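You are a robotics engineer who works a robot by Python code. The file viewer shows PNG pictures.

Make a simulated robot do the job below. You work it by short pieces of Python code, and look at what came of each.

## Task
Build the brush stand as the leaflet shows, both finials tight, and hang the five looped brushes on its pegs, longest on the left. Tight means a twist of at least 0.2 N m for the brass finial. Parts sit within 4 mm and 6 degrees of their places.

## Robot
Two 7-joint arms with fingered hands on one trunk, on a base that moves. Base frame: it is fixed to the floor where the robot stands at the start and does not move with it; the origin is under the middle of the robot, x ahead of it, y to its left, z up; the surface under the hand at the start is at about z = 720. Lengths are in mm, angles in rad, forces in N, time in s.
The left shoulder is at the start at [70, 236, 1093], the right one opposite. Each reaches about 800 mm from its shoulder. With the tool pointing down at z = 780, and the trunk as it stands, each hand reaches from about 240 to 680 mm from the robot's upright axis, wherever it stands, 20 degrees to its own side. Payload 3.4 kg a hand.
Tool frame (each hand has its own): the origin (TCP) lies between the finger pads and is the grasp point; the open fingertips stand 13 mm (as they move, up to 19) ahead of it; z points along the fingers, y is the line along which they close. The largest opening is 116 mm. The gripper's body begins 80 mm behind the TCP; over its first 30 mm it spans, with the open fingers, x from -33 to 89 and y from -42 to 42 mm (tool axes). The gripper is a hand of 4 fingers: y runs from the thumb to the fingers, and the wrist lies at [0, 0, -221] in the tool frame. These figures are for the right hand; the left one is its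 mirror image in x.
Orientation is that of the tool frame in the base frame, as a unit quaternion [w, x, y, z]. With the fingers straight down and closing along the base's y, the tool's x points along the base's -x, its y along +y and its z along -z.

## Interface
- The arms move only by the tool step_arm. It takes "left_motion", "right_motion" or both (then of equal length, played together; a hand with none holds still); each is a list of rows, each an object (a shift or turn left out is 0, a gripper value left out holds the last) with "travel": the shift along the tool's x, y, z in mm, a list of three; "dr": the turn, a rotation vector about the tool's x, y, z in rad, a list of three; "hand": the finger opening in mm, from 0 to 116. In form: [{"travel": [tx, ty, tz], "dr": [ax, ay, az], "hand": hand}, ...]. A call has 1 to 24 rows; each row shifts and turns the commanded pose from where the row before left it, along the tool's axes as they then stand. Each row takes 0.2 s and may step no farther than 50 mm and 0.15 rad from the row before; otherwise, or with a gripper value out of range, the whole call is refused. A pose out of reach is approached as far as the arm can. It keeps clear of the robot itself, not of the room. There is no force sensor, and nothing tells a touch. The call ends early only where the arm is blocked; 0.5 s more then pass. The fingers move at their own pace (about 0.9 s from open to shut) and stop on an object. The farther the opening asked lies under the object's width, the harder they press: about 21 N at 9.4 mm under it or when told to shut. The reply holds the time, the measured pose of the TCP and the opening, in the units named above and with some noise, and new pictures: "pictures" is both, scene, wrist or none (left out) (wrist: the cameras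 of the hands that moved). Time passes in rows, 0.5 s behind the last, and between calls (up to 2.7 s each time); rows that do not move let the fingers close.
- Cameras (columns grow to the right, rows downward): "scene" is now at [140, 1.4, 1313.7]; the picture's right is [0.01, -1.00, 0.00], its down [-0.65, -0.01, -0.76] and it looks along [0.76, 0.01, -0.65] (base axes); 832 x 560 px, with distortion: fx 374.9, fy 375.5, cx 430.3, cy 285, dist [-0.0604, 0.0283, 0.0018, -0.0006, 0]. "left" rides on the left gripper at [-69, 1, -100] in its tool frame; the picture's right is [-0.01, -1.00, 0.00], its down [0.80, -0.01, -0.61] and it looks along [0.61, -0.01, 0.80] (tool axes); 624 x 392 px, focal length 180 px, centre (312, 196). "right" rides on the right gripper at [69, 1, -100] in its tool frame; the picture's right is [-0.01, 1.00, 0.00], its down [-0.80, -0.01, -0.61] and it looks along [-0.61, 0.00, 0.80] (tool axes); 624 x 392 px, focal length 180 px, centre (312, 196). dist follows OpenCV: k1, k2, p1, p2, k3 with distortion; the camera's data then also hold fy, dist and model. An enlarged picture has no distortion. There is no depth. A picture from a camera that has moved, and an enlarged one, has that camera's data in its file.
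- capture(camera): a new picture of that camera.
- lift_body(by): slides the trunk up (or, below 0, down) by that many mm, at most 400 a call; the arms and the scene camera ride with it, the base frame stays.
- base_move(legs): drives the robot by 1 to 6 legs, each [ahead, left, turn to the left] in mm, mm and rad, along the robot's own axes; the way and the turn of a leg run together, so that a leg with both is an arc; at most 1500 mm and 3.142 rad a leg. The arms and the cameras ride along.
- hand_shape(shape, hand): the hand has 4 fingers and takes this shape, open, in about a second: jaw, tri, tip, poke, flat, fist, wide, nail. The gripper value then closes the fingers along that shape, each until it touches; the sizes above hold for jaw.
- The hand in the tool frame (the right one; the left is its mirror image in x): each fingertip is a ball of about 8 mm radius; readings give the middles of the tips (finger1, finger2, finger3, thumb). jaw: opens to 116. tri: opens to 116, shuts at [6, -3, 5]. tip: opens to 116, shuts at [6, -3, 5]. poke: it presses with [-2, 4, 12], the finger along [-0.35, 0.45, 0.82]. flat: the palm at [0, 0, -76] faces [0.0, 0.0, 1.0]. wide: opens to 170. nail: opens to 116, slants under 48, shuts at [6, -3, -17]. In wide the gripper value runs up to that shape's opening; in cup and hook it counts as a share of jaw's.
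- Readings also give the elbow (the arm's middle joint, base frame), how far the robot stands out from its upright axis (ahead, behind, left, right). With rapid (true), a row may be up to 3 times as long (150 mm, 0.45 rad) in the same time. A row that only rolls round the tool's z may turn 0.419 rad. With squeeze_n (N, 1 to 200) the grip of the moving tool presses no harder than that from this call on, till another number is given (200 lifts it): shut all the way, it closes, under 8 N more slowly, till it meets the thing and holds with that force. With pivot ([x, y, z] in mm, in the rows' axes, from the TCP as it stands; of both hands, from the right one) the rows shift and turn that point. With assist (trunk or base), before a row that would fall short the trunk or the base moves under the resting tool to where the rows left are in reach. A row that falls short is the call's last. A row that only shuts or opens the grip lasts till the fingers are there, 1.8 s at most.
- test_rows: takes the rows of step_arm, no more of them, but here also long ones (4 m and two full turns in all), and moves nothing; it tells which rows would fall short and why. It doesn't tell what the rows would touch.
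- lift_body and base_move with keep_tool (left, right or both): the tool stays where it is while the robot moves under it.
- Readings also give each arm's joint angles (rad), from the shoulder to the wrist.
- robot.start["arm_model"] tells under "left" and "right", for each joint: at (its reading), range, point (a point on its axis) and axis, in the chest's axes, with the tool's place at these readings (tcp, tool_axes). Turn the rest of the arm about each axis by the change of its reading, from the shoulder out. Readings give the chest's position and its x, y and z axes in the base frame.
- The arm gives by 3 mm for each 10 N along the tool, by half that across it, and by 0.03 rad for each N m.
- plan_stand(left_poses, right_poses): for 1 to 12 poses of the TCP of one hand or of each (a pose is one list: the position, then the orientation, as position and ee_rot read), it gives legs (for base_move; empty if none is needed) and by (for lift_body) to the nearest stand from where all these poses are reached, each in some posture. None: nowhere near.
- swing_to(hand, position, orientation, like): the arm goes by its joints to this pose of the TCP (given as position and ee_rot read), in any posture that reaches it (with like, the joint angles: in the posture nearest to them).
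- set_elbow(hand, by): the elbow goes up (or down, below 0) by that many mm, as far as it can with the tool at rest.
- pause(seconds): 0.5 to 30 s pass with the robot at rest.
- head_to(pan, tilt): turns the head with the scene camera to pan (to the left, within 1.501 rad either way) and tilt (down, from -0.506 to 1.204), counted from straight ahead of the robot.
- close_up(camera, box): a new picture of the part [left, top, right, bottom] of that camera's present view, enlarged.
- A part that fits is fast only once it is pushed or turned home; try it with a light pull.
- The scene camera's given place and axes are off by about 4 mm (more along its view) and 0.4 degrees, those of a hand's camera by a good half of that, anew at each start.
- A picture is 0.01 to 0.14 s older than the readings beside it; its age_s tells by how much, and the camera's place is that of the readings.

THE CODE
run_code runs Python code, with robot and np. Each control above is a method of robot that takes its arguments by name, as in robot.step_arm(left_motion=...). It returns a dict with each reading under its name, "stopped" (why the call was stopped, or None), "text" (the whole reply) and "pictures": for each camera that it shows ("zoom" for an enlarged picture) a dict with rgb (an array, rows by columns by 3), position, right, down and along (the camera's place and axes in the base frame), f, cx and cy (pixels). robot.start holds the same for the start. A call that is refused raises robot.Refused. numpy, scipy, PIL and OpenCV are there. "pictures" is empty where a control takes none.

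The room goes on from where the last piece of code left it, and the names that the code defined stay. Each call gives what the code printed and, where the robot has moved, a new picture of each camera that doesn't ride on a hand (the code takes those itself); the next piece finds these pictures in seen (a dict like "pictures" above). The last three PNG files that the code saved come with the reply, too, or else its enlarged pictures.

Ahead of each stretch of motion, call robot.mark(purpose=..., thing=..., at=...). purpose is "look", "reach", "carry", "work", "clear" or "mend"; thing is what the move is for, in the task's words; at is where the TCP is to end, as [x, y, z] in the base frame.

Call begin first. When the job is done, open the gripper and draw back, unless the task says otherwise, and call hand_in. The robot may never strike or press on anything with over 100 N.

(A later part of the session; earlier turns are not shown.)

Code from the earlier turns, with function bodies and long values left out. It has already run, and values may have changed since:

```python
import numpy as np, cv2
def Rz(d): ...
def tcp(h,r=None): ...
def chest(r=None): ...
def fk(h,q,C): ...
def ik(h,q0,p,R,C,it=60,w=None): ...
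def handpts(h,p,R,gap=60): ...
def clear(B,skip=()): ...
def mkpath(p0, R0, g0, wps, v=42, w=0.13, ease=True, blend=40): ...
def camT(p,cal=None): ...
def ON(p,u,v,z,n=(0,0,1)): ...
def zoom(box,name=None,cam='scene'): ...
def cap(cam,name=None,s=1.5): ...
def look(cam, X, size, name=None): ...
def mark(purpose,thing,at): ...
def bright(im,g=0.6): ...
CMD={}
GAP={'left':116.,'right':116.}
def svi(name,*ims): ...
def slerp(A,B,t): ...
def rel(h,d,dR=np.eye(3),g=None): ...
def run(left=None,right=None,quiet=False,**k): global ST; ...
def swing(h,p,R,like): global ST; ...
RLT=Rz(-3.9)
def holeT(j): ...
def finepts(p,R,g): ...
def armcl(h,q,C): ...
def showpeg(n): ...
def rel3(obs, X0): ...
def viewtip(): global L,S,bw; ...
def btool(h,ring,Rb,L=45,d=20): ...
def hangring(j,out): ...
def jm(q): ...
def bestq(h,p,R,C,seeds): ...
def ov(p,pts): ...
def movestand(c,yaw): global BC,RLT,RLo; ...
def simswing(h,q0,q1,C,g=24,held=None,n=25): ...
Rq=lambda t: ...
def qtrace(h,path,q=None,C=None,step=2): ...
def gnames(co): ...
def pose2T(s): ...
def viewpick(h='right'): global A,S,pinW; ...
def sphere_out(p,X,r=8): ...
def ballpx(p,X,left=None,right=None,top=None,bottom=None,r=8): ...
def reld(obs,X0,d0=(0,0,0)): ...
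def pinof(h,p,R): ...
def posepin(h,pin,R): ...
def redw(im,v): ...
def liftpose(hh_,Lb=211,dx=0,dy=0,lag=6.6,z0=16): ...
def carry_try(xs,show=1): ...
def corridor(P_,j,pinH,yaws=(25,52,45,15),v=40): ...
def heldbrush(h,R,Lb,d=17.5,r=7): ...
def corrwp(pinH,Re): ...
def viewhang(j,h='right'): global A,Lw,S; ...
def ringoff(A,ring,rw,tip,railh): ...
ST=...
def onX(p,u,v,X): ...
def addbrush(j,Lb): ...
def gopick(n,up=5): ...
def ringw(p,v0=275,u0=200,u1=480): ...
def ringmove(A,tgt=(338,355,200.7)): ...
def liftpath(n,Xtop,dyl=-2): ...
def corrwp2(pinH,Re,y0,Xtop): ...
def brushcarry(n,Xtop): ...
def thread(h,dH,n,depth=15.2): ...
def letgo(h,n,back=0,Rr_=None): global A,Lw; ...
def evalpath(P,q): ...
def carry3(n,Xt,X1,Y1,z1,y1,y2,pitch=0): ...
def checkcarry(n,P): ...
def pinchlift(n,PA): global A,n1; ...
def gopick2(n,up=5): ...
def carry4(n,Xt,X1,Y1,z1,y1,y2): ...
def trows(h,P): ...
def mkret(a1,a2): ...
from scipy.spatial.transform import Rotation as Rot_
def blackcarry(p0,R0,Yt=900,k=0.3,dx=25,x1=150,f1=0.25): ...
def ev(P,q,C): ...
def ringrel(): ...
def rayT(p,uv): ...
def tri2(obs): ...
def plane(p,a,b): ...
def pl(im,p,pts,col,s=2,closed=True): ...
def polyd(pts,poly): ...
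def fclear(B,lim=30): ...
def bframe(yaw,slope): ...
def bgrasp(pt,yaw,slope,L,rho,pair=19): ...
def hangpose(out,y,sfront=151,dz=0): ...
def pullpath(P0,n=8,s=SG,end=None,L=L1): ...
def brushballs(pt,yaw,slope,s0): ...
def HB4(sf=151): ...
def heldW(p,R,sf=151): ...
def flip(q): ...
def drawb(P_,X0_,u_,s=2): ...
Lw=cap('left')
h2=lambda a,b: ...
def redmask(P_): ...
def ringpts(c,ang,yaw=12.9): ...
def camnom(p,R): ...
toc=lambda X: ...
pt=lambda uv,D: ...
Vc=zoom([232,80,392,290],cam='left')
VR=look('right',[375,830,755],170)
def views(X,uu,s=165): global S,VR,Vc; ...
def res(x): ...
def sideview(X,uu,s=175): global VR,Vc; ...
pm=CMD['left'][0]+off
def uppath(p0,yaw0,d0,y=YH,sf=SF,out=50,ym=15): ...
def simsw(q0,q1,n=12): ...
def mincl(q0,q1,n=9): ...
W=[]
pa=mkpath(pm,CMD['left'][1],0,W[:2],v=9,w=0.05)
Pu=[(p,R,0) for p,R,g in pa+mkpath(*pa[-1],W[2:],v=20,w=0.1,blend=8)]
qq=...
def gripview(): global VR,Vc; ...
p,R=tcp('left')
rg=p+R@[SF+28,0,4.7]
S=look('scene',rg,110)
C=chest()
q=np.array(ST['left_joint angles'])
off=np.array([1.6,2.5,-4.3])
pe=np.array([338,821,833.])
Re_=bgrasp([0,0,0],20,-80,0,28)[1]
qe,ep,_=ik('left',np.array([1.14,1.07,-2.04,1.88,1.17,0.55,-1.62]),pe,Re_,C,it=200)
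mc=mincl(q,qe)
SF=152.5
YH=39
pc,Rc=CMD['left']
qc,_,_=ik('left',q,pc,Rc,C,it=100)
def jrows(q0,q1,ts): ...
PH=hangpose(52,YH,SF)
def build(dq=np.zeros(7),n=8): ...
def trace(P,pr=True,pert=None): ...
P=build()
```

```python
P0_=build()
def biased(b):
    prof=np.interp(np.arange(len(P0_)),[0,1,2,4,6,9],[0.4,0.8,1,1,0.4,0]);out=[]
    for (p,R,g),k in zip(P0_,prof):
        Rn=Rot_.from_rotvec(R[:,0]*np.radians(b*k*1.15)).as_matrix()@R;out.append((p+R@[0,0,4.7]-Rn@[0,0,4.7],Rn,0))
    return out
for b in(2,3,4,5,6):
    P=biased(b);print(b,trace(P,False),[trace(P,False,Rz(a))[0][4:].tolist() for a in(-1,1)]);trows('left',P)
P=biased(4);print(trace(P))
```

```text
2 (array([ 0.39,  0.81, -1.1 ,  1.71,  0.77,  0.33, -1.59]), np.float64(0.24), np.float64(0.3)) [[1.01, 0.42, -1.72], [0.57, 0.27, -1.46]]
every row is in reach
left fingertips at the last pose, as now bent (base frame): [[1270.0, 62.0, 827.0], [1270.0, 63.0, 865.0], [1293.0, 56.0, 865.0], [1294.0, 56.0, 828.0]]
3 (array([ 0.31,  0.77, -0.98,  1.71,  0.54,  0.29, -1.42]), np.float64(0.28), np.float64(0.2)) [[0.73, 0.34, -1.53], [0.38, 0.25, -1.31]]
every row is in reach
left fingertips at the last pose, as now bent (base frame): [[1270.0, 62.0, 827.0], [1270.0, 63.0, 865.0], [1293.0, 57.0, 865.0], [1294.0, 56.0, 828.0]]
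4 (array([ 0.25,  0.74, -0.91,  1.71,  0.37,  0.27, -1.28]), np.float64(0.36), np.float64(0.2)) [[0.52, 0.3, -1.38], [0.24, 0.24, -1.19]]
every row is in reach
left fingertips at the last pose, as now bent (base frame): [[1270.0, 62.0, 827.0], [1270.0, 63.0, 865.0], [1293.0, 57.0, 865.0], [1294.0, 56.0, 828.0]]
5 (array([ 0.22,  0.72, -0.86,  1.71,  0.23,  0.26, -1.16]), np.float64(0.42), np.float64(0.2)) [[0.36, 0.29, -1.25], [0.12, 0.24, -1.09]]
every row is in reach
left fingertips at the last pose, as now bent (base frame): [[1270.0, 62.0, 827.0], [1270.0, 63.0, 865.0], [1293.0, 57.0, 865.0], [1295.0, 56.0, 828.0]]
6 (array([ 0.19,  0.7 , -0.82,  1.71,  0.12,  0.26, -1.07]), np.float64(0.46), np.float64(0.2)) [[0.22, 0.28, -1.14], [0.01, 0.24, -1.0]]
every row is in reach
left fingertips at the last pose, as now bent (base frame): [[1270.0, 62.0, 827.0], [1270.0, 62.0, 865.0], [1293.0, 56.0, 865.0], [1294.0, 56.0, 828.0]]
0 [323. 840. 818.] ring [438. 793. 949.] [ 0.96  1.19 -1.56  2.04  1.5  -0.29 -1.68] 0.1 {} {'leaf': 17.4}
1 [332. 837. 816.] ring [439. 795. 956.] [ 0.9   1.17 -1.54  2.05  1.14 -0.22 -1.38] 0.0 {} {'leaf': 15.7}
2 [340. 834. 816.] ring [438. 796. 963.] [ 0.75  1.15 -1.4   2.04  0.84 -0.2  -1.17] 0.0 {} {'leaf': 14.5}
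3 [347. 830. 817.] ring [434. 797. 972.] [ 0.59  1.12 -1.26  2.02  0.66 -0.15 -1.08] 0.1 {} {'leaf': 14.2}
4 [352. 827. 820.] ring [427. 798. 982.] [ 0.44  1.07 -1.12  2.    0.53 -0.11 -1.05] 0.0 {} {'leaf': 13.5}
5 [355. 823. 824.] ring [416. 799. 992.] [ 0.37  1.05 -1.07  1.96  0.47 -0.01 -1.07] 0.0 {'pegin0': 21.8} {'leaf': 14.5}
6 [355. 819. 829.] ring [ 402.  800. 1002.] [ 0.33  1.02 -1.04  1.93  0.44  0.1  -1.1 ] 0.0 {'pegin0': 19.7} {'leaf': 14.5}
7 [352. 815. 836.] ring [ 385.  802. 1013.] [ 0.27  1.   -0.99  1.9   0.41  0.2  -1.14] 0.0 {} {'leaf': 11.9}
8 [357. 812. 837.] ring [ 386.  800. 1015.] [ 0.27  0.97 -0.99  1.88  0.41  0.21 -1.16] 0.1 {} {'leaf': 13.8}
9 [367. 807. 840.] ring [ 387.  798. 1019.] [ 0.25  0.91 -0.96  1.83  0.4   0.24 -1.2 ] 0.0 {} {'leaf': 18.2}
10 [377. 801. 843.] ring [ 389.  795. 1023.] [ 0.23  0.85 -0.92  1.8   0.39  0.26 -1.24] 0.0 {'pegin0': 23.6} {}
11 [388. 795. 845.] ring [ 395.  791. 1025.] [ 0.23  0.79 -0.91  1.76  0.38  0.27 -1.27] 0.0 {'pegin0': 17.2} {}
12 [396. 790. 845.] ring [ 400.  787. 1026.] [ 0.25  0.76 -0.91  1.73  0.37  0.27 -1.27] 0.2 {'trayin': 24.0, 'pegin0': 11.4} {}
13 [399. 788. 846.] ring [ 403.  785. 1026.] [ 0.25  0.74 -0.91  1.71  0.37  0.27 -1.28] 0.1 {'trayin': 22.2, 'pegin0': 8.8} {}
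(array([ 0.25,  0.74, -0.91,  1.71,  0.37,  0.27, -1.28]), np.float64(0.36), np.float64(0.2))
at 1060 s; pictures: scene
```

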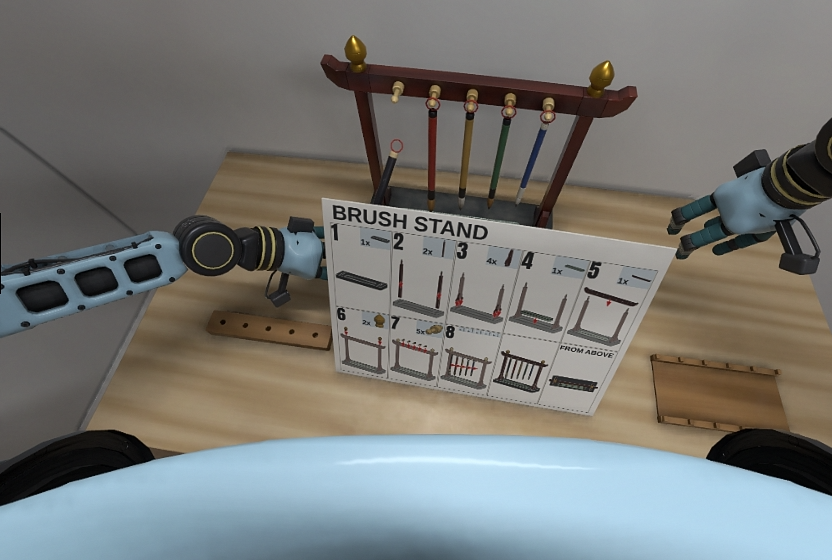

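```python
P=biased(2.3);P=[(p+[2*k,3*k,0],R,g) for (p,R,g),k in zip(P,np.interp(np.arange(len(P)),[0,4,7,10],[0,0.4,1,0]))]
print(trace(P,False));trows('left',P)
mark('carry','black brush',PH[0])
run(left=P,squeeze_n=6)
def hangview():
    global Vc,Vh,S,rg
    p,R=tcp('left');rg=p+R@[SF+28,0,4.7];kn=holeT(0)-RLT[:,0]*33.5
    Vc=zoom([252,110,372,250],cam='left');Vh=look('left',(rg+kn)/2,70);S=look('scene',(rg+kn)/2,60);Lw=cap('left')
    svi('c.png',bright(Vc['rgb'],0.6),bright(Lw['rgb'],0.6));svi('a.png',cv2.resize(ov(Vh,[rg,kn]),None,fx=2,fy=2,interpolation=cv2.INTER_CUBIC));svi('b.png',ov(S,[rg,kn]));print(RLT.T@(rg-holeT(0)),ST['left_fingertips'])
hangview()
```

```text
(array([ 0.38,  0.8 , -1.08,  1.71,  0.73,  0.32, -1.56]), np.float64(0.25), np.float64(0.2))
every row is in reach
left fingertips at the last pose, as now bent (base frame): [[1270.0, 62.0, 827.0], [1270.0, 63.0, 865.0], [1293.0, 56.0, 865.0], [1295.0, 56.0, 828.0]]
left at [398.58 786.77 846.7 ] off cmd [ 0.93  1.44 -3.3 ] mrad [ 0.8   3.06 -1.13] gap 10.7 q [0.35, 0.8, -1.04, 1.73, 0.7, 0.3, -1.55] elbow [  -0.21 1097.17  955.4 ]
[-52.09  -1.21   0.49] [[-19.7, 13.7, 4.4], [18.7, 13.0, 3.7], [18.9, -11.0, 3.1], [-18.3, -12.5, 3.5]]
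at 1063 s; pictures: scene, c.png, a.png, b.png
```

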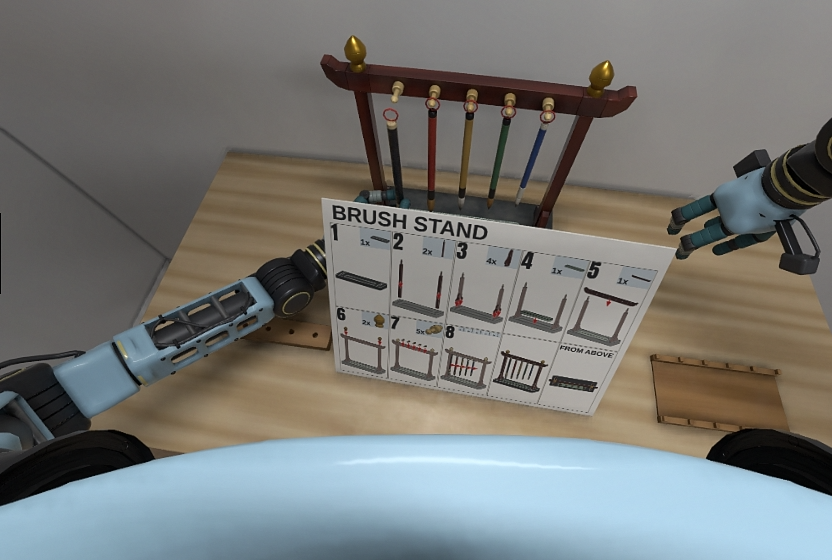

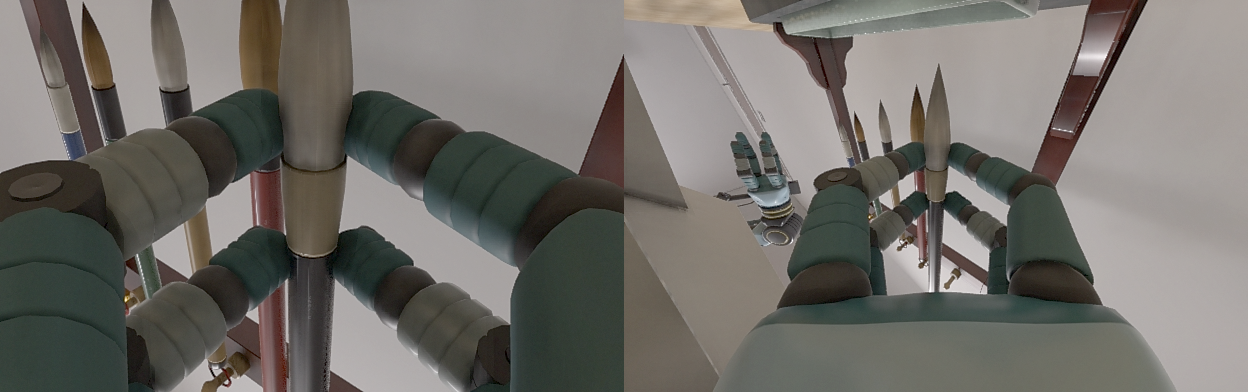

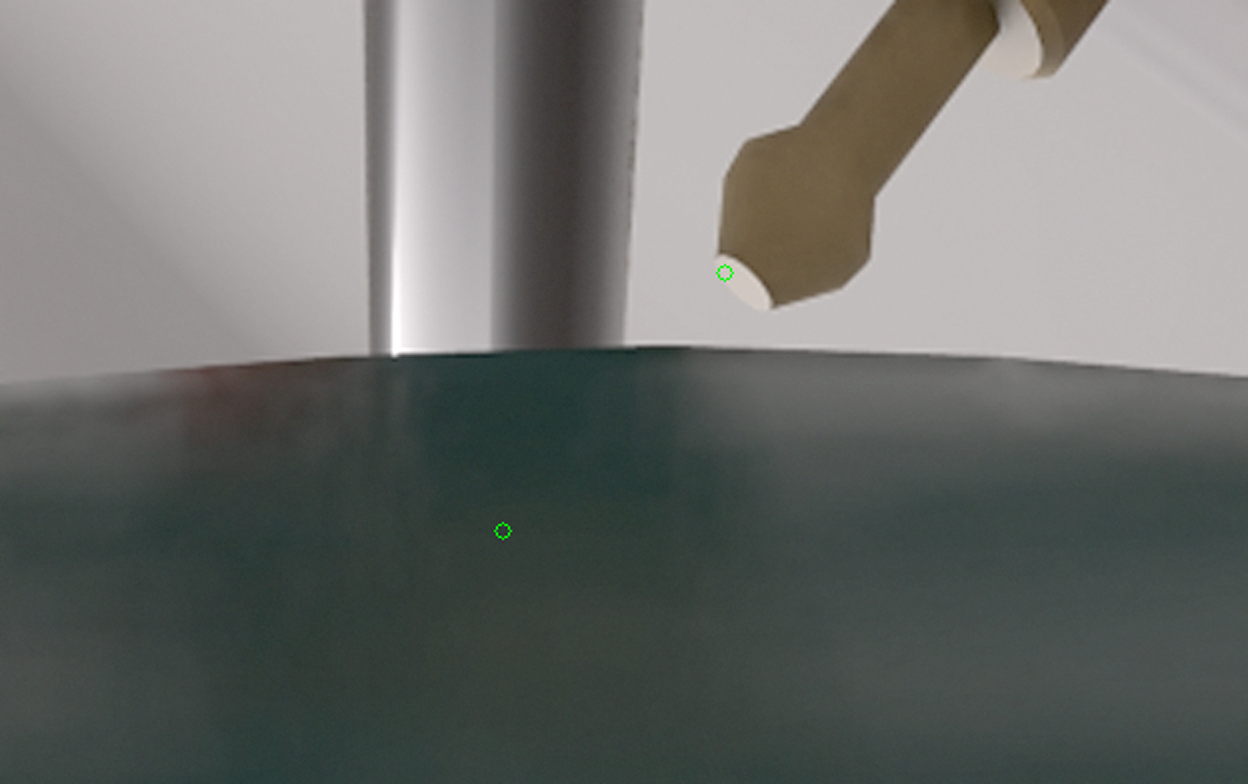

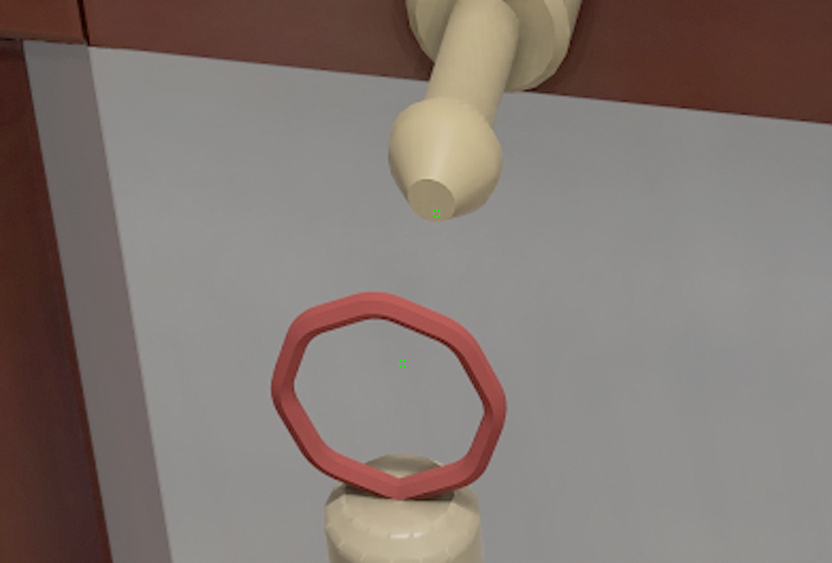

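```python
def loopoff(rs,ks,kh,la,lb):
    K,e=tri2([(S,ks),(Vh,h2(*kh))]);c1,n1=plane(Vh,h2(*la),h2(*lb));c,d=rayT(S,rs);Rg=c+d*((c1-c)@n1/(d@n1))
    print('knob',RLT.T@(K-holeT(0)),e,'ring',RLT.T@(Rg-holeT(0)),'ring in tool',tcp('left')[1].T@(Rg-tcp('left')[0]));return RLT.T@(K-Rg),Rg,K
dH,Rg,K=loopoff((389,396),(431,199),(744,282),(502.5,2),(497.5,350));print(dH)
for nm,uv in(('L',(283,386)),('R',(495,407))): print(nm,RLT.T@(ON(S,*uv,Rg[2])-Rg))
c,M=camT(S);D=(M.T@(K-c))[2];print('knob dia',114*D/S['f'],'ring outer',235*(M.T@(Rg-c))[2]/S['f'],'inner',191*(M.T@(Rg-c))[2]/S['f'])
p,R=tcp('left');print('tilt',np.degrees(R[:2,0]),RLT.T@(p+R@[0,0,4.7]-Rg))
```

```text
knob [-32.85   0.69   0.78] [0.2, 0.2] ring [-53.92  -0.33  -1.28] ring in tool [178.72   0.47   2.73]
[21.07  1.01  2.07]
L [-0.2   8.73  0.  ]
R [ 0.09 -8.73  0.  ]
knob dia 9.375498990903289 ring outer 19.01672107996869 inner 15.45614351605966
tilt [ 0.18 -0.05] [   1.27   -0.75 -178.73]
at 1063 s; pictures: none, as the robot has not moved
```

```python
mark('carry','black brush',CMD['left'][0]+RLT@[36,1,-2])
run(left=[rel('left',RLT@np.array(d_)) for d_ in([7,0.7,1.5],[14,1,2.1],[18,1,2.1],[19,1,2.1])],squeeze_n=6)
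hangview()
```

```text
left at [418.85 786.   847.7 ] off cmd [ 2.19  0.1  -4.4 ] mrad [ 0.5   4.44 -0.02] gap 10.7 q [0.42, 0.77, -1.08, 1.67, 0.68, 0.3, -1.49] elbow [  12.55 1093.69  962.8 ]
[-31.55  -1.46   1.48] [[-19.7, 13.7, 4.4], [18.7, 13.0, 3.7], [18.9, -11.0, 3.1], [-18.3, -12.5, 3.5]]
at 1065 s; pictures: scene, c.png, a.png, b.png
```

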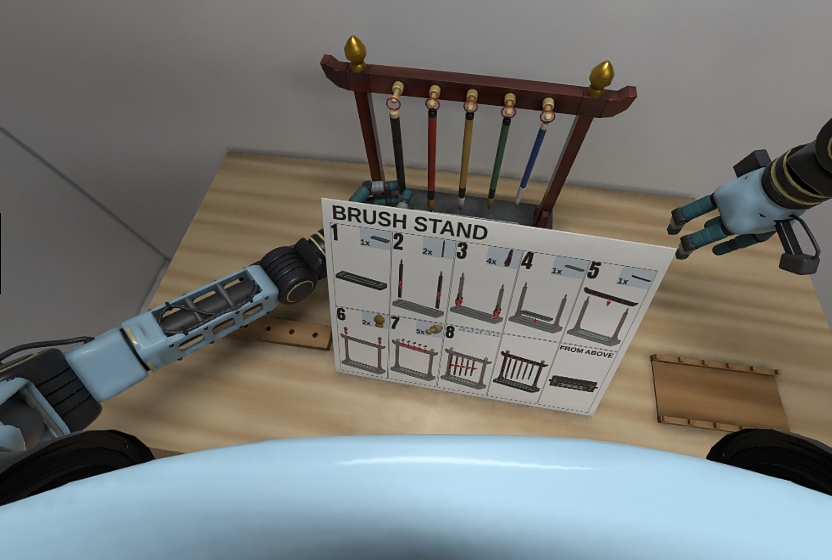

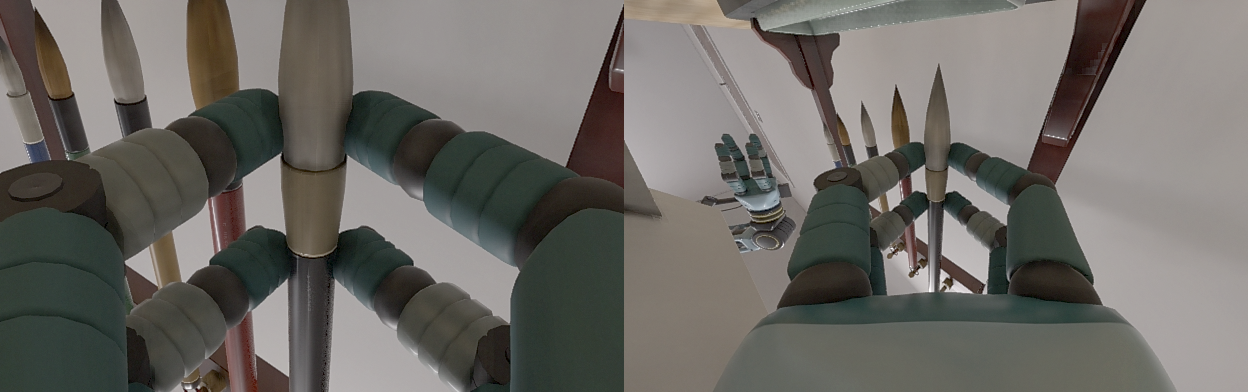

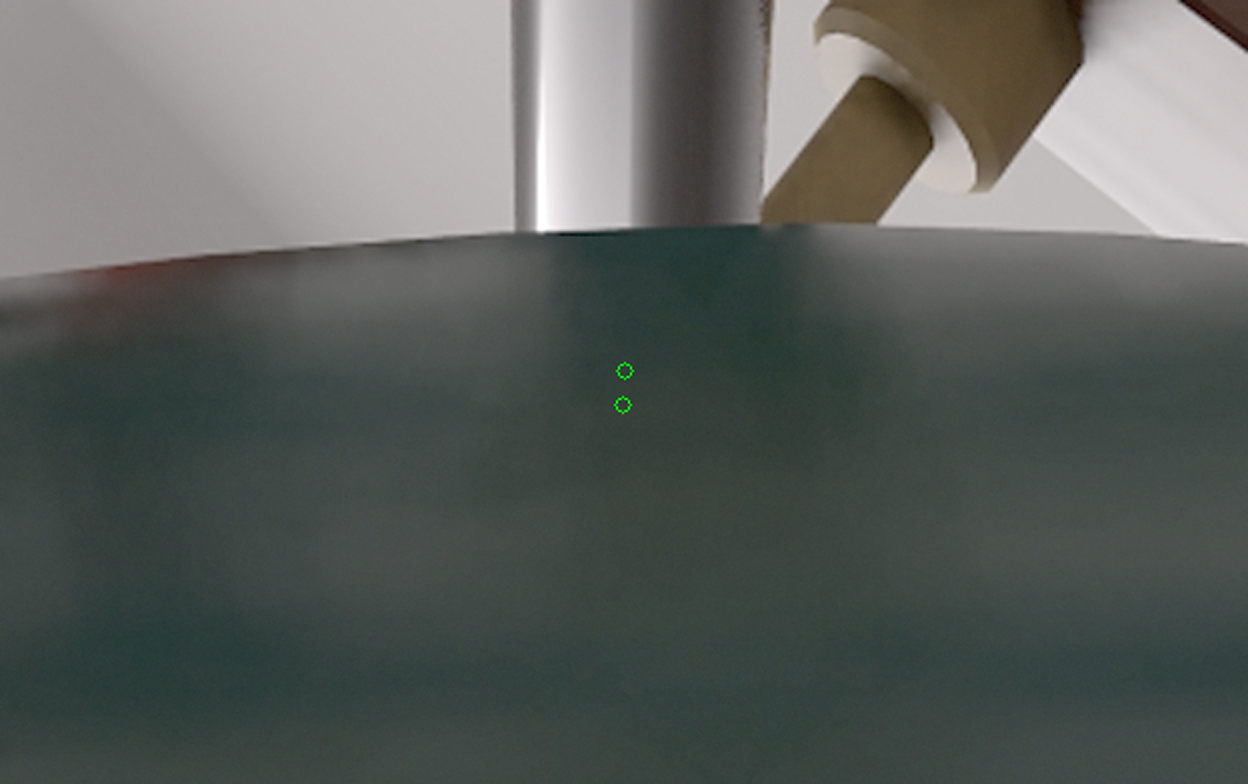

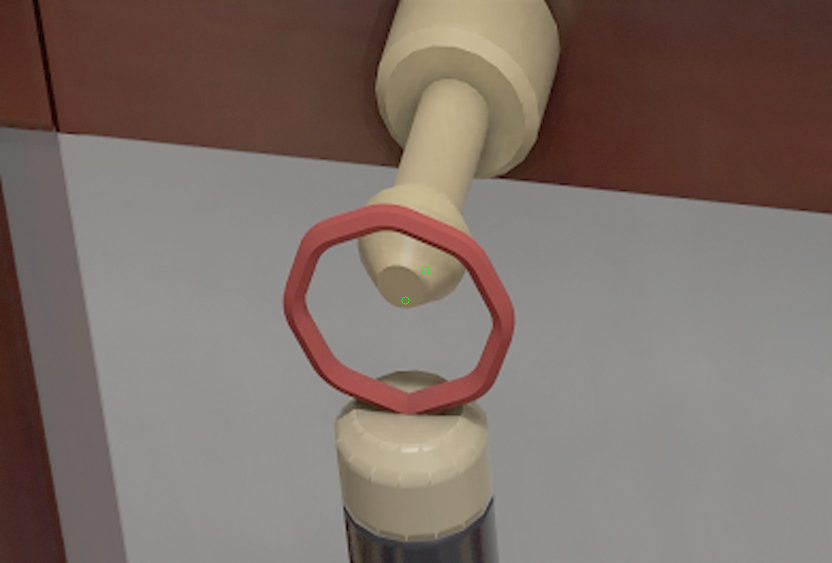

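```python
Cc,e=tri2([(S,(454,114)),(Vh,h2(897,113))]);print(RLT.T@(Cc-holeT(0)),e)
c1,n1=plane(Vh,h2(642,2),h2(639,225));c,d=rayT(S,(399,308));Rg=c+d*((c1-c)@n1/(d@n1))
c,d=rayT(S,(399.5,285));K2=c+d*(((Cc-RLT[:,0]*23.3)-c)@RLT[:,0]/(d@RLT[:,0]))
print('ring',RLT.T@(Rg-holeT(0)),'knob',RLT.T@(K2-holeT(0)),'old knob',RLT.T@(K-holeT(0)),'dH',RLT.T@(K2-Rg),RLT.T@(K-Rg))
for j in range(1,5):
    Sj=look('scene',holeT(j)-[20,0,5],60);m=redmask(Sj);m[:,:230]=False;m[:,600:]=False
```

```text
[-10.35   1.41   0.28] [0.8, 0.8]
ring [-33.1    0.68  -1.12] knob [-33.65   0.28   1.47] old knob [-32.85   0.69   0.78] dH [-0.54 -0.41  2.6 ] [0.25 0.   1.91]
at 1065 s; pictures: 2463_zoom.png, 2465_zoom.png, 2467_zoom.png
```

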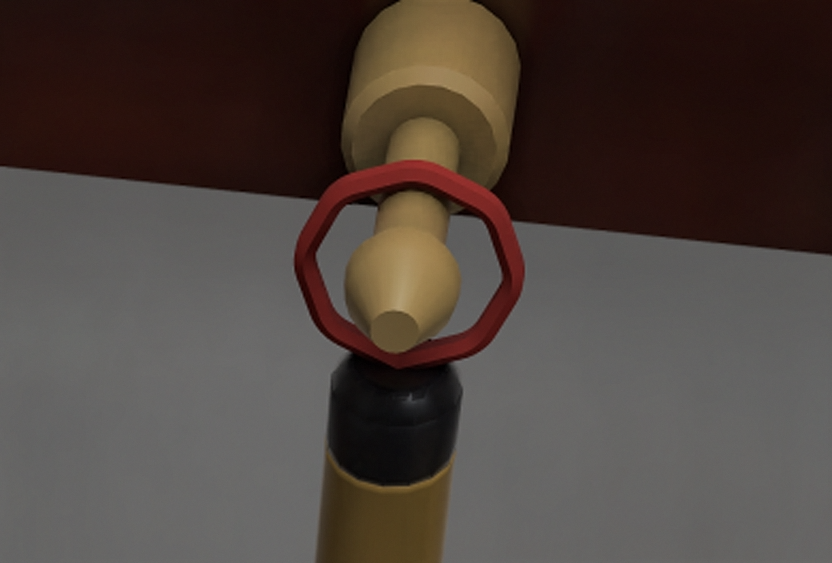

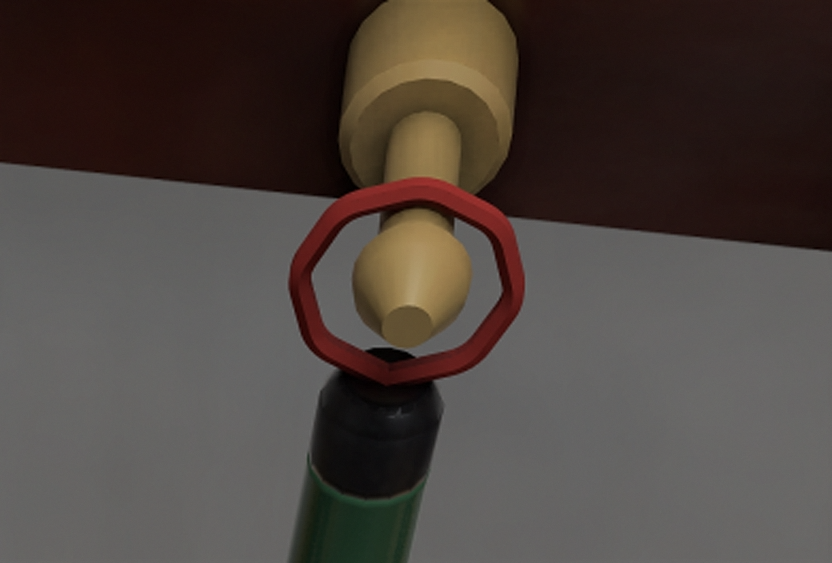

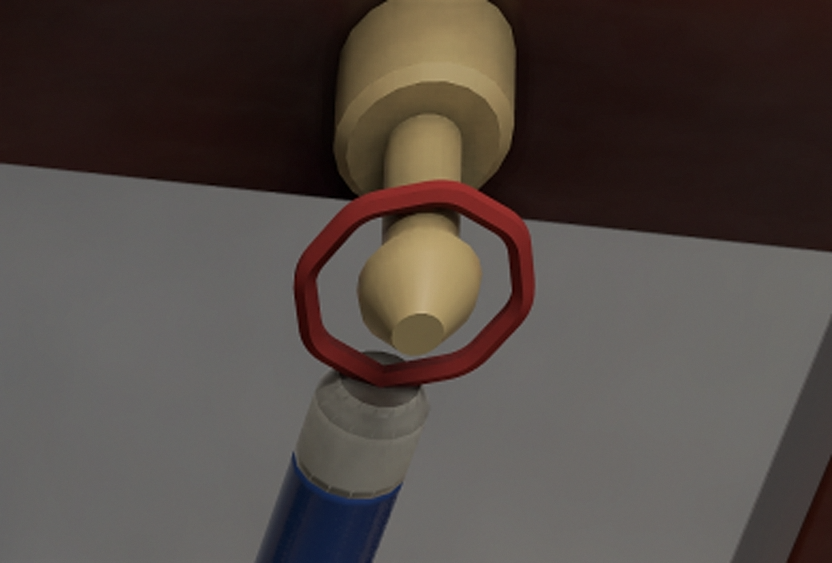

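```python
mark('carry','black brush',CMD['left'][0]+RLT@[15,0,-2])
run(left=[rel('left',RLT@np.array(d_)) for d_ in([0.3,-0.1,2.2],[3,-0.1,2.4],[7.5,0,2.3],[12,0,2.1],[14.6,0,1.2],[15,0,-0.8],[15,0,-2.6])],squeeze_n=6)
p,R=tcp('left');S=look('scene',holeT(0)-[20,0,5],60);svi('b.png',bright(S['rgb'],0.65))
Lw=cap('left');Vc=zoom([252,110,372,250],cam='left');svi('c.png',bright(Vc['rgb'],0.6),bright(Lw['rgb'],0.6))
print(RLT.T@(p+R@[178.7,0.5,2.7]-holeT(0)),np.degrees(R[:2,0]),fclear(finepts(p,R,12),25),fclear(finepts(p,R,24),25))
```

```text
left at [433.43 786.07 845.5 ] off cmd [ 1.77  0.53 -4.  ] mrad [1.89 4.74 3.09] gap 10.7 q [0.48, 0.74, -1.11, 1.61, 0.67, 0.32, -1.45] elbow [  28.24 1087.57  960.8 ]
[-18.79  -0.41  -2.51] [ 0.27 -0.11] {'postL': 13.3, 'hung1': 19.9, 'bracket': 13.0} {'postL': 9.3, 'hung1': 15.7, 'bracket': 10.6}
at 1066 s; pictures: scene, b.png, c.png
```

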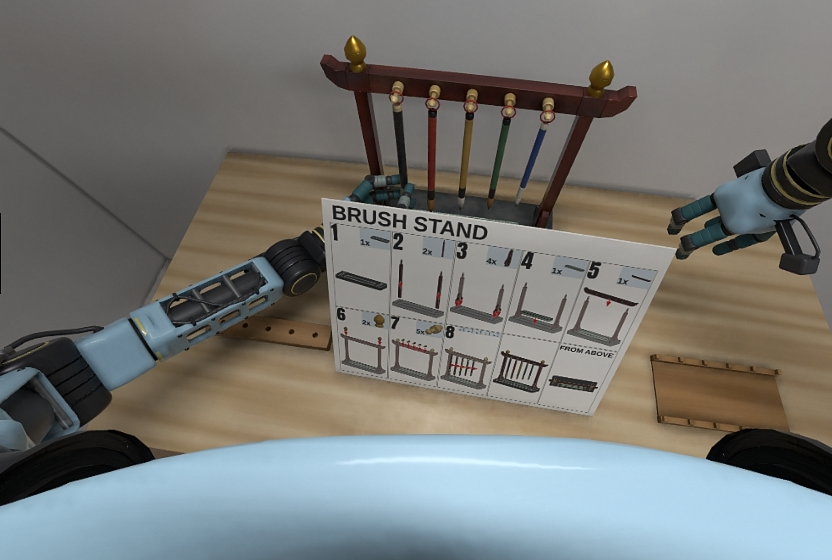

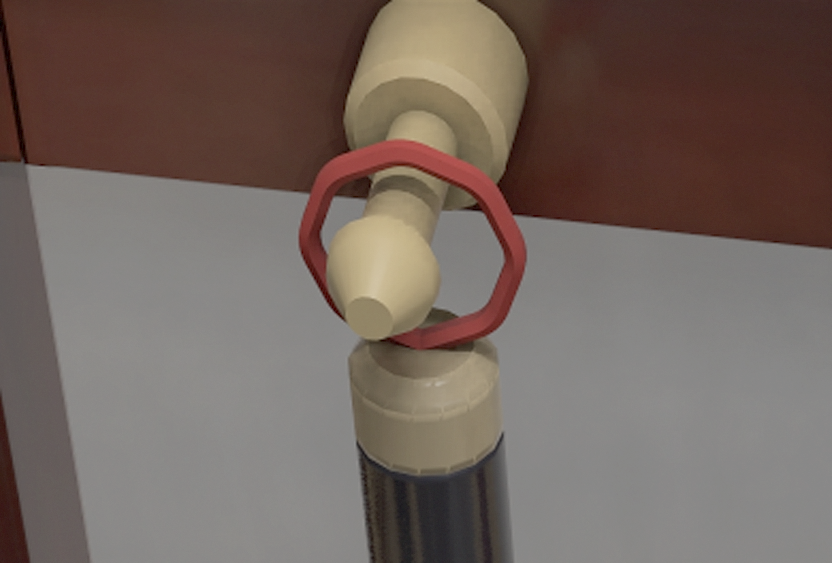

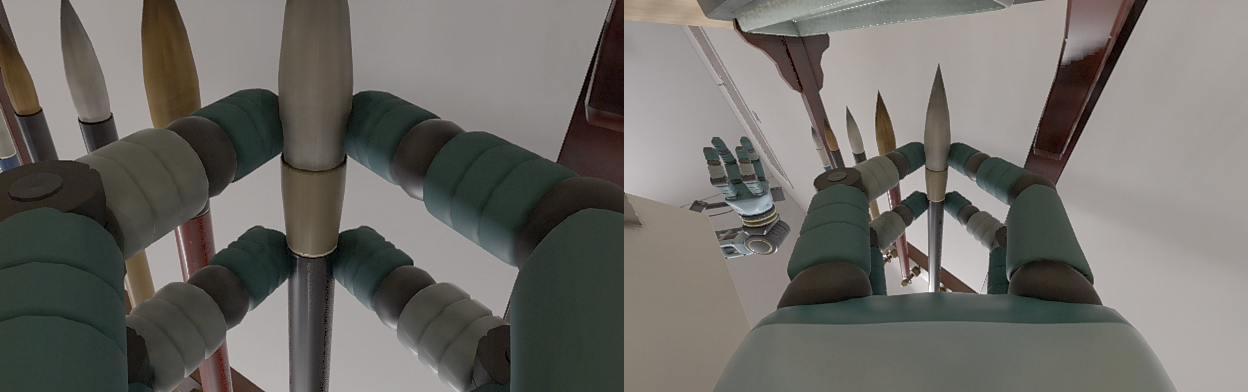

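```python
p0,R0=CMD['left'];z_=R0[:,2];pl_=p0+[0,0,-1.6]
P1=[(p0+[0,0,-1.2],R0,0),(pl_,R0,0),(pl_,R0,27)]
P2=[(pl_-z_*s,R0,g) for s,g in((0,27),(5,27),(16,28),(34,30))]
P2+=mkpath(pl_-z_*34,R0,30,[(pl_-z_*80+[0,8,10],R0,36),(pl_-z_*130+[5,40,45],R0,44)],v=32,w=0.1,blend=15)
qq=np.array(ST['left_joint angles'])
for p,R,g in P2:
    qq,ep,_=ik('left',qq,p+off,R,C);print((p+off).round(),qq,fclear(finepts(p+off,R,g),25),armcl('left',qq,C))
trows('left',P1+P2)
mark('clear','black brush',P2[-1][0])
run(left=P1,squeeze_n=6,quiet=True)
Vc=zoom([252,110,372,250],cam='left');S=look('scene',holeT(0)-[20,0,5],60);svi('b.png',bright(S['rgb'],0.65));svi('c.png',bright(Vc['rgb'],0.6));print(ST['left_fingertips'])
```

```text
[433. 788. 844.] [ 0.49  0.73 -1.13  1.58  0.66  0.33 -1.44] {'postL': 7.5, 'hung1': 16.8, 'bracket': 7.9} (29, 'leaf')
[429. 791. 844.] [ 0.48  0.75 -1.13  1.59  0.66  0.34 -1.44] {'postL': 9.8, 'hung1': 20.9, 'bracket': 9.4} (31, 'leaf')
[421. 798. 844.] [ 0.46  0.78 -1.12  1.62  0.67  0.35 -1.44] {'postL': 14.4, 'bracket': 12.6} (35, 'leaf')
[407. 810. 844.] [ 0.42  0.84 -1.11  1.67  0.67  0.37 -1.45] {'postL': 22.6, 'bracket': 18.4} (44, 'leaf')
[397. 821. 847.] [ 0.4   0.89 -1.1   1.71  0.68  0.39 -1.45] {} (55, 'leaf')
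[378. 842. 852.] [ 0.36  0.98 -1.08  1.78  0.69  0.42 -1.44] {} (70, 'holder')
[364. 864. 863.] [ 0.33  1.09 -1.07  1.83  0.71  0.46 -1.42] {} (80, 'holder')
[352. 887. 875.] [ 0.32  1.19 -1.06  1.88  0.72  0.51 -1.38] {} (92, 'holder')
[343. 904. 884.] [ 0.31  1.26 -1.06  1.91  0.72  0.55 -1.36] {} (101, 'holder')
[339. 912. 889.] [ 0.31  1.3  -1.06  1.92  0.72  0.57 -1.34] {} (106, 'holder')
every row is in reach
left fingertips at the last pose, as now bent (base frame): [[1356.0, 171.0, 870.0], [1356.0, 170.0, 908.0], [1379.0, 164.0, 908.0], [1380.0, 164.0, 871.0]]
[[-18.8, 22.3, 4.4], [18.8, 21.0, 4.3], [19.3, -20.9, 4.1], [-18.2, -21.8, 5.3]]
at 1068 s; pictures: scene, b.png, c.png
```

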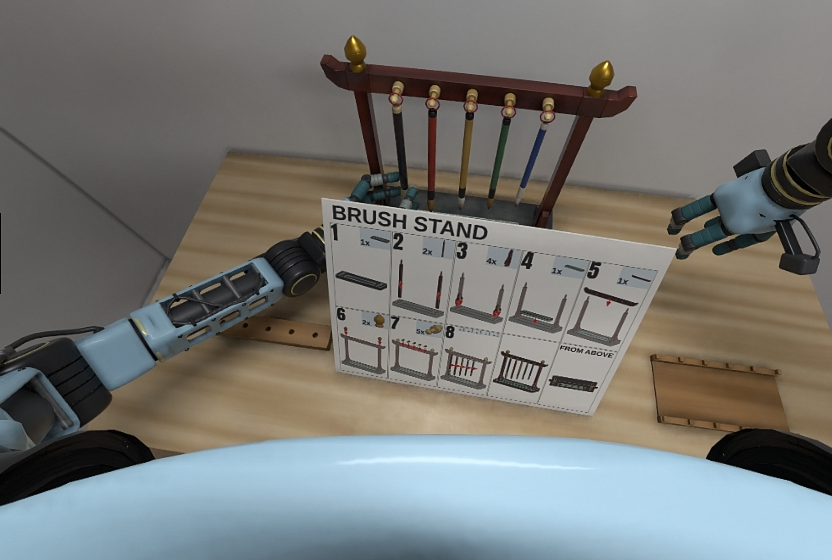

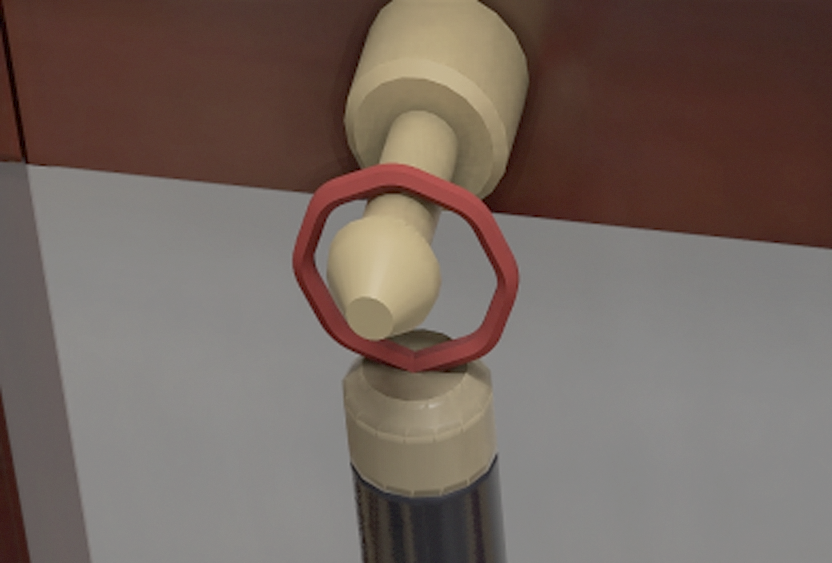

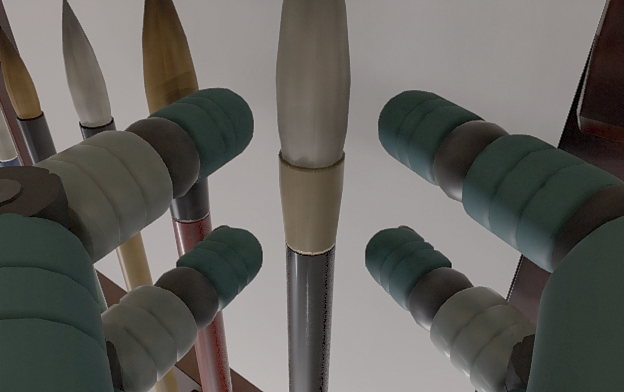

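```python
mark('clear','black brush',P2[-1][0])
run(left=P2[1:])
Lw=cap('left');A=look('left',holeT(2)-[19,0,130],380);svi('a.png',bright(Lw['rgb'],0.6),bright(A['rgb'],0.6))
S=look('scene',holeT(2)-[15,0,40],330);svi('b.png',bright(S['rgb'],0.65))
S2=look('scene',[450,690,820],380);svi('c.png',bright(S2['rgb'],0.65))
```

```text
left at [338.31 911.17 889.2 ] off cmd [ 0.77  1.51 -3.7 ] mrad [2.77 0.59 1.97] gap 43.0 q [0.25, 1.3, -1.0, 1.94, 0.71, 0.56, -1.34] elbow [ -55.43 1166.63 1058.4 ]
at 1070 s; pictures: scene, a.png, b.png, c.png
```

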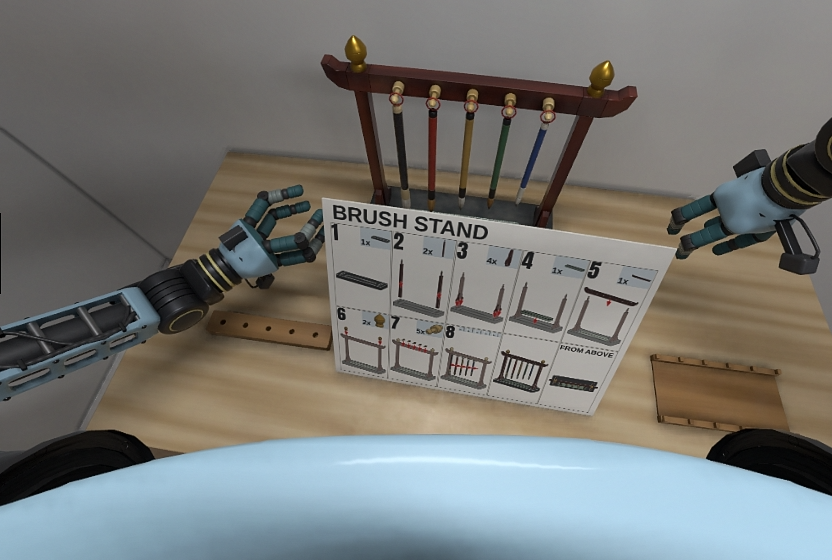

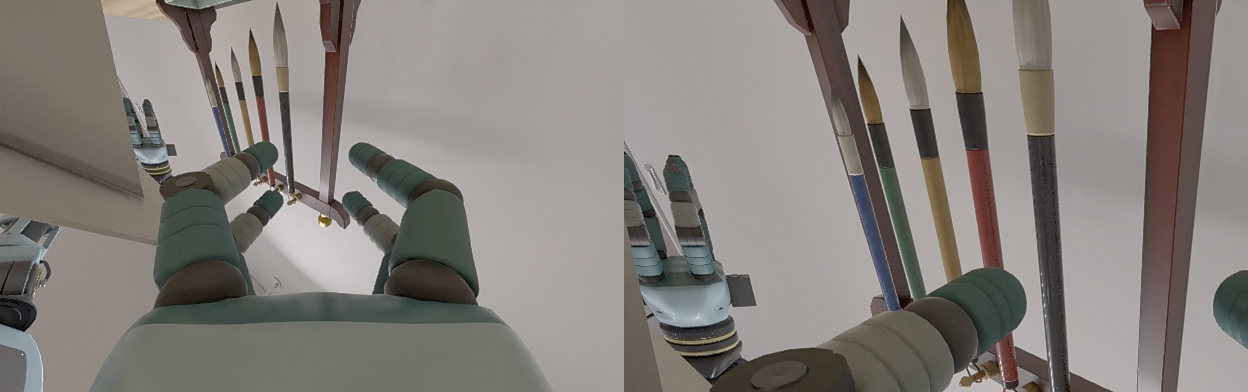

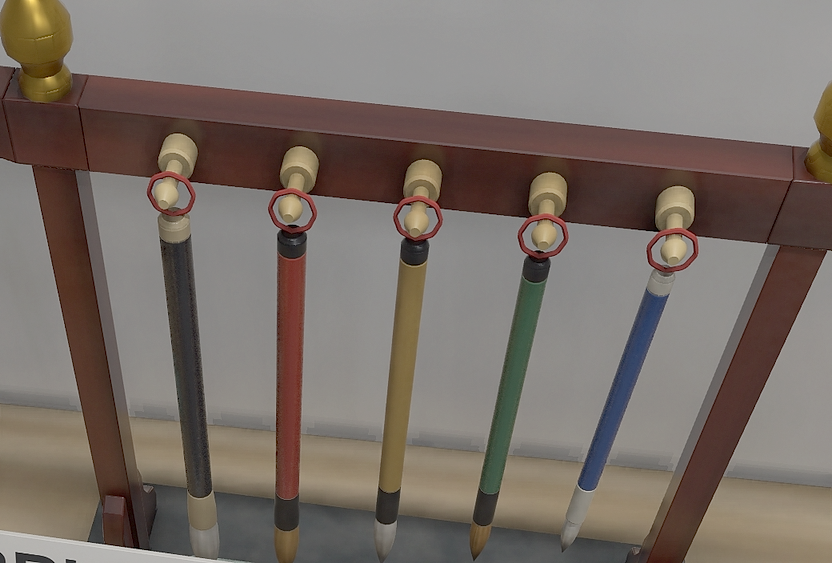

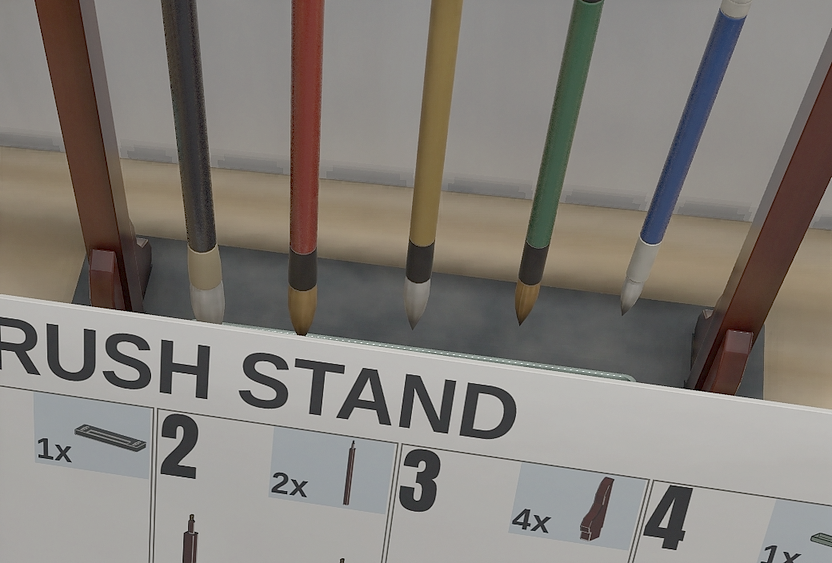

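```python
Sa=look('scene',[440,690,900],420);ST=robot.pause(seconds=3);Sb=look('scene',[440,690,900],420)
df=np.abs(cv2.GaussianBlur(Sa['rgb'].astype(np.float32),(0,0),1.5)-cv2.GaussianBlur(Sb['rgb'].astype(np.float32),(0,0),1.5)).max(2);print('max diff',df.max(),(df>20).sum())
VR=look('right',[440,690,770],330);im=cv2.resize(bright(VR['rgb'],0.6),None,fx=2,fy=2,interpolation=cv2.INTER_CUBIC);svi('a.png',im)
Lf=zoom([335,300,660,420]);svi('b.png',bright(Lf['rgb'],0.8))
Sf=zoom([310,20,650,160]);svi('c.png',bright(Sf['rgb'],0.65))
for h in('left','right'):
    p,R=tcp(h);print(h,GAP[h],{k:round(v) for k,v in clear(handpts(h,p,R,GAP[h])).items() if v<80})
```

```text
max diff 6.177368 0
left 44.0 {'leaf': 37, 'table': 73, 'holder': 60}
right 40.0 {'leaf': 44}
at 1073 s; pictures: scene, a.png, b.png, c.png
```

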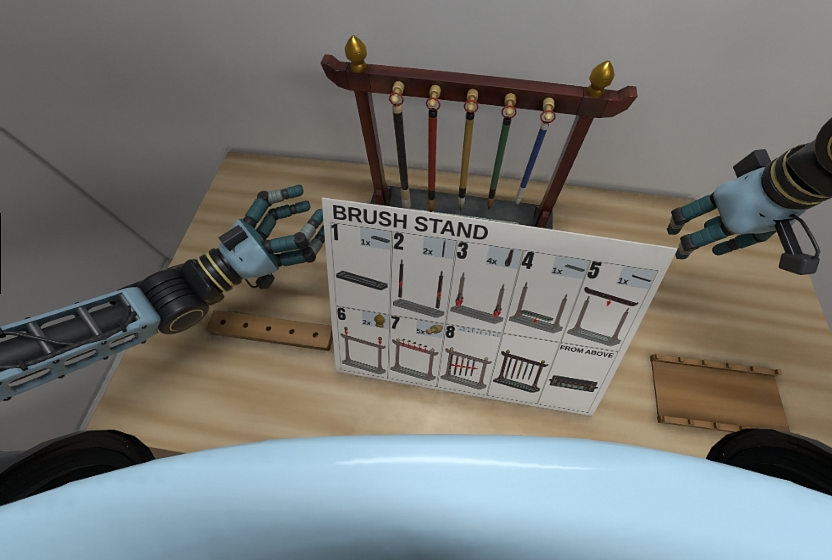

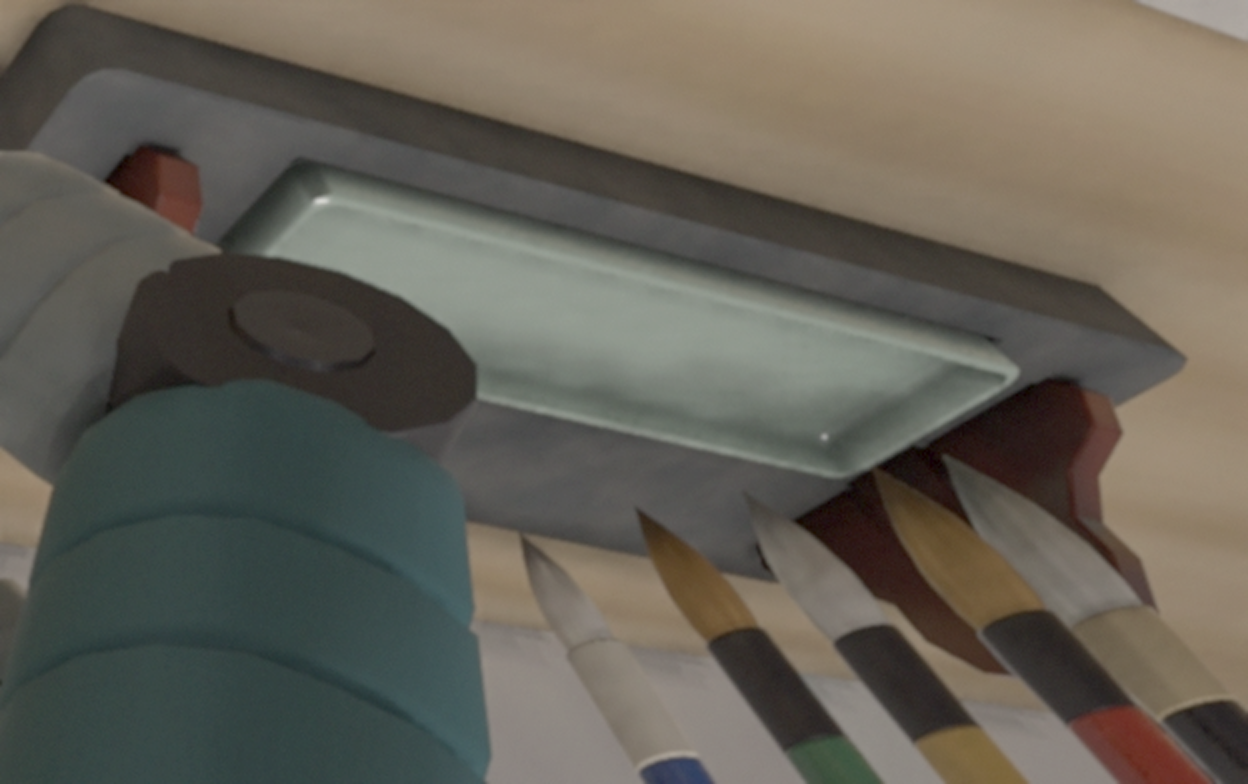

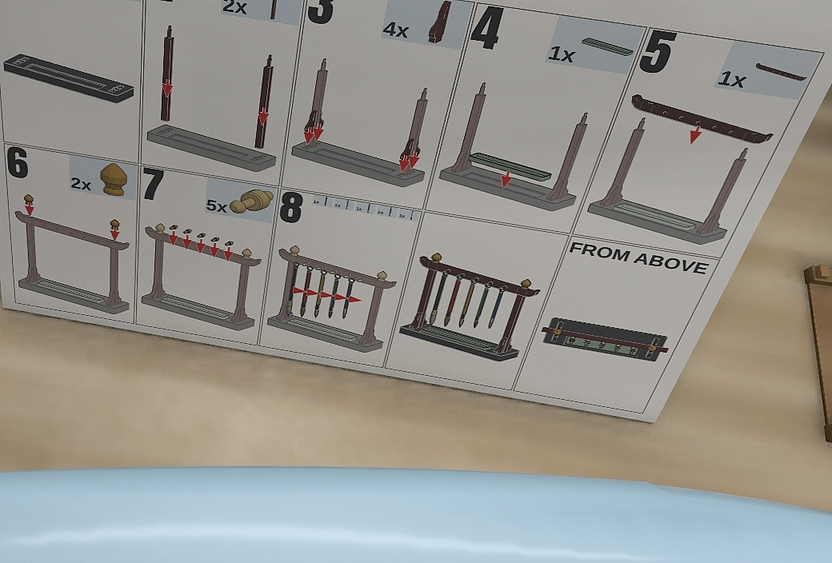

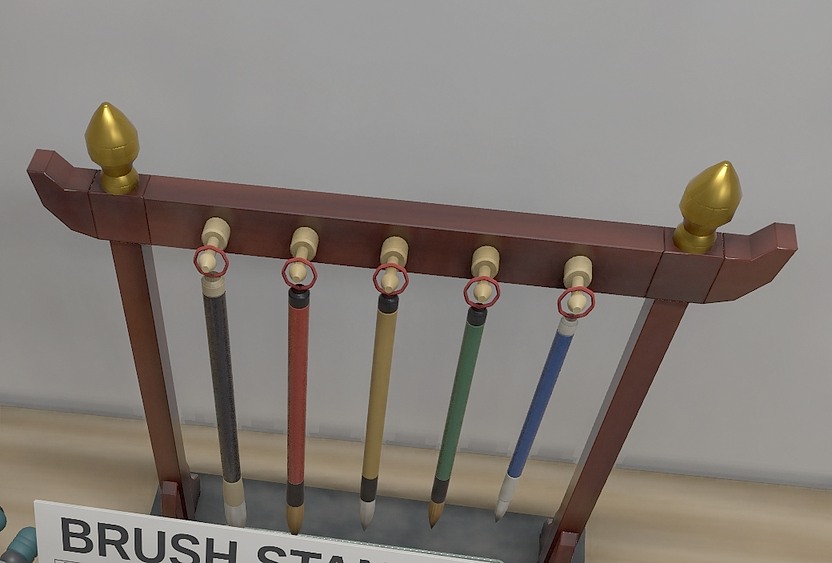

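Request:
hand_in()

```text
Handed in.
```

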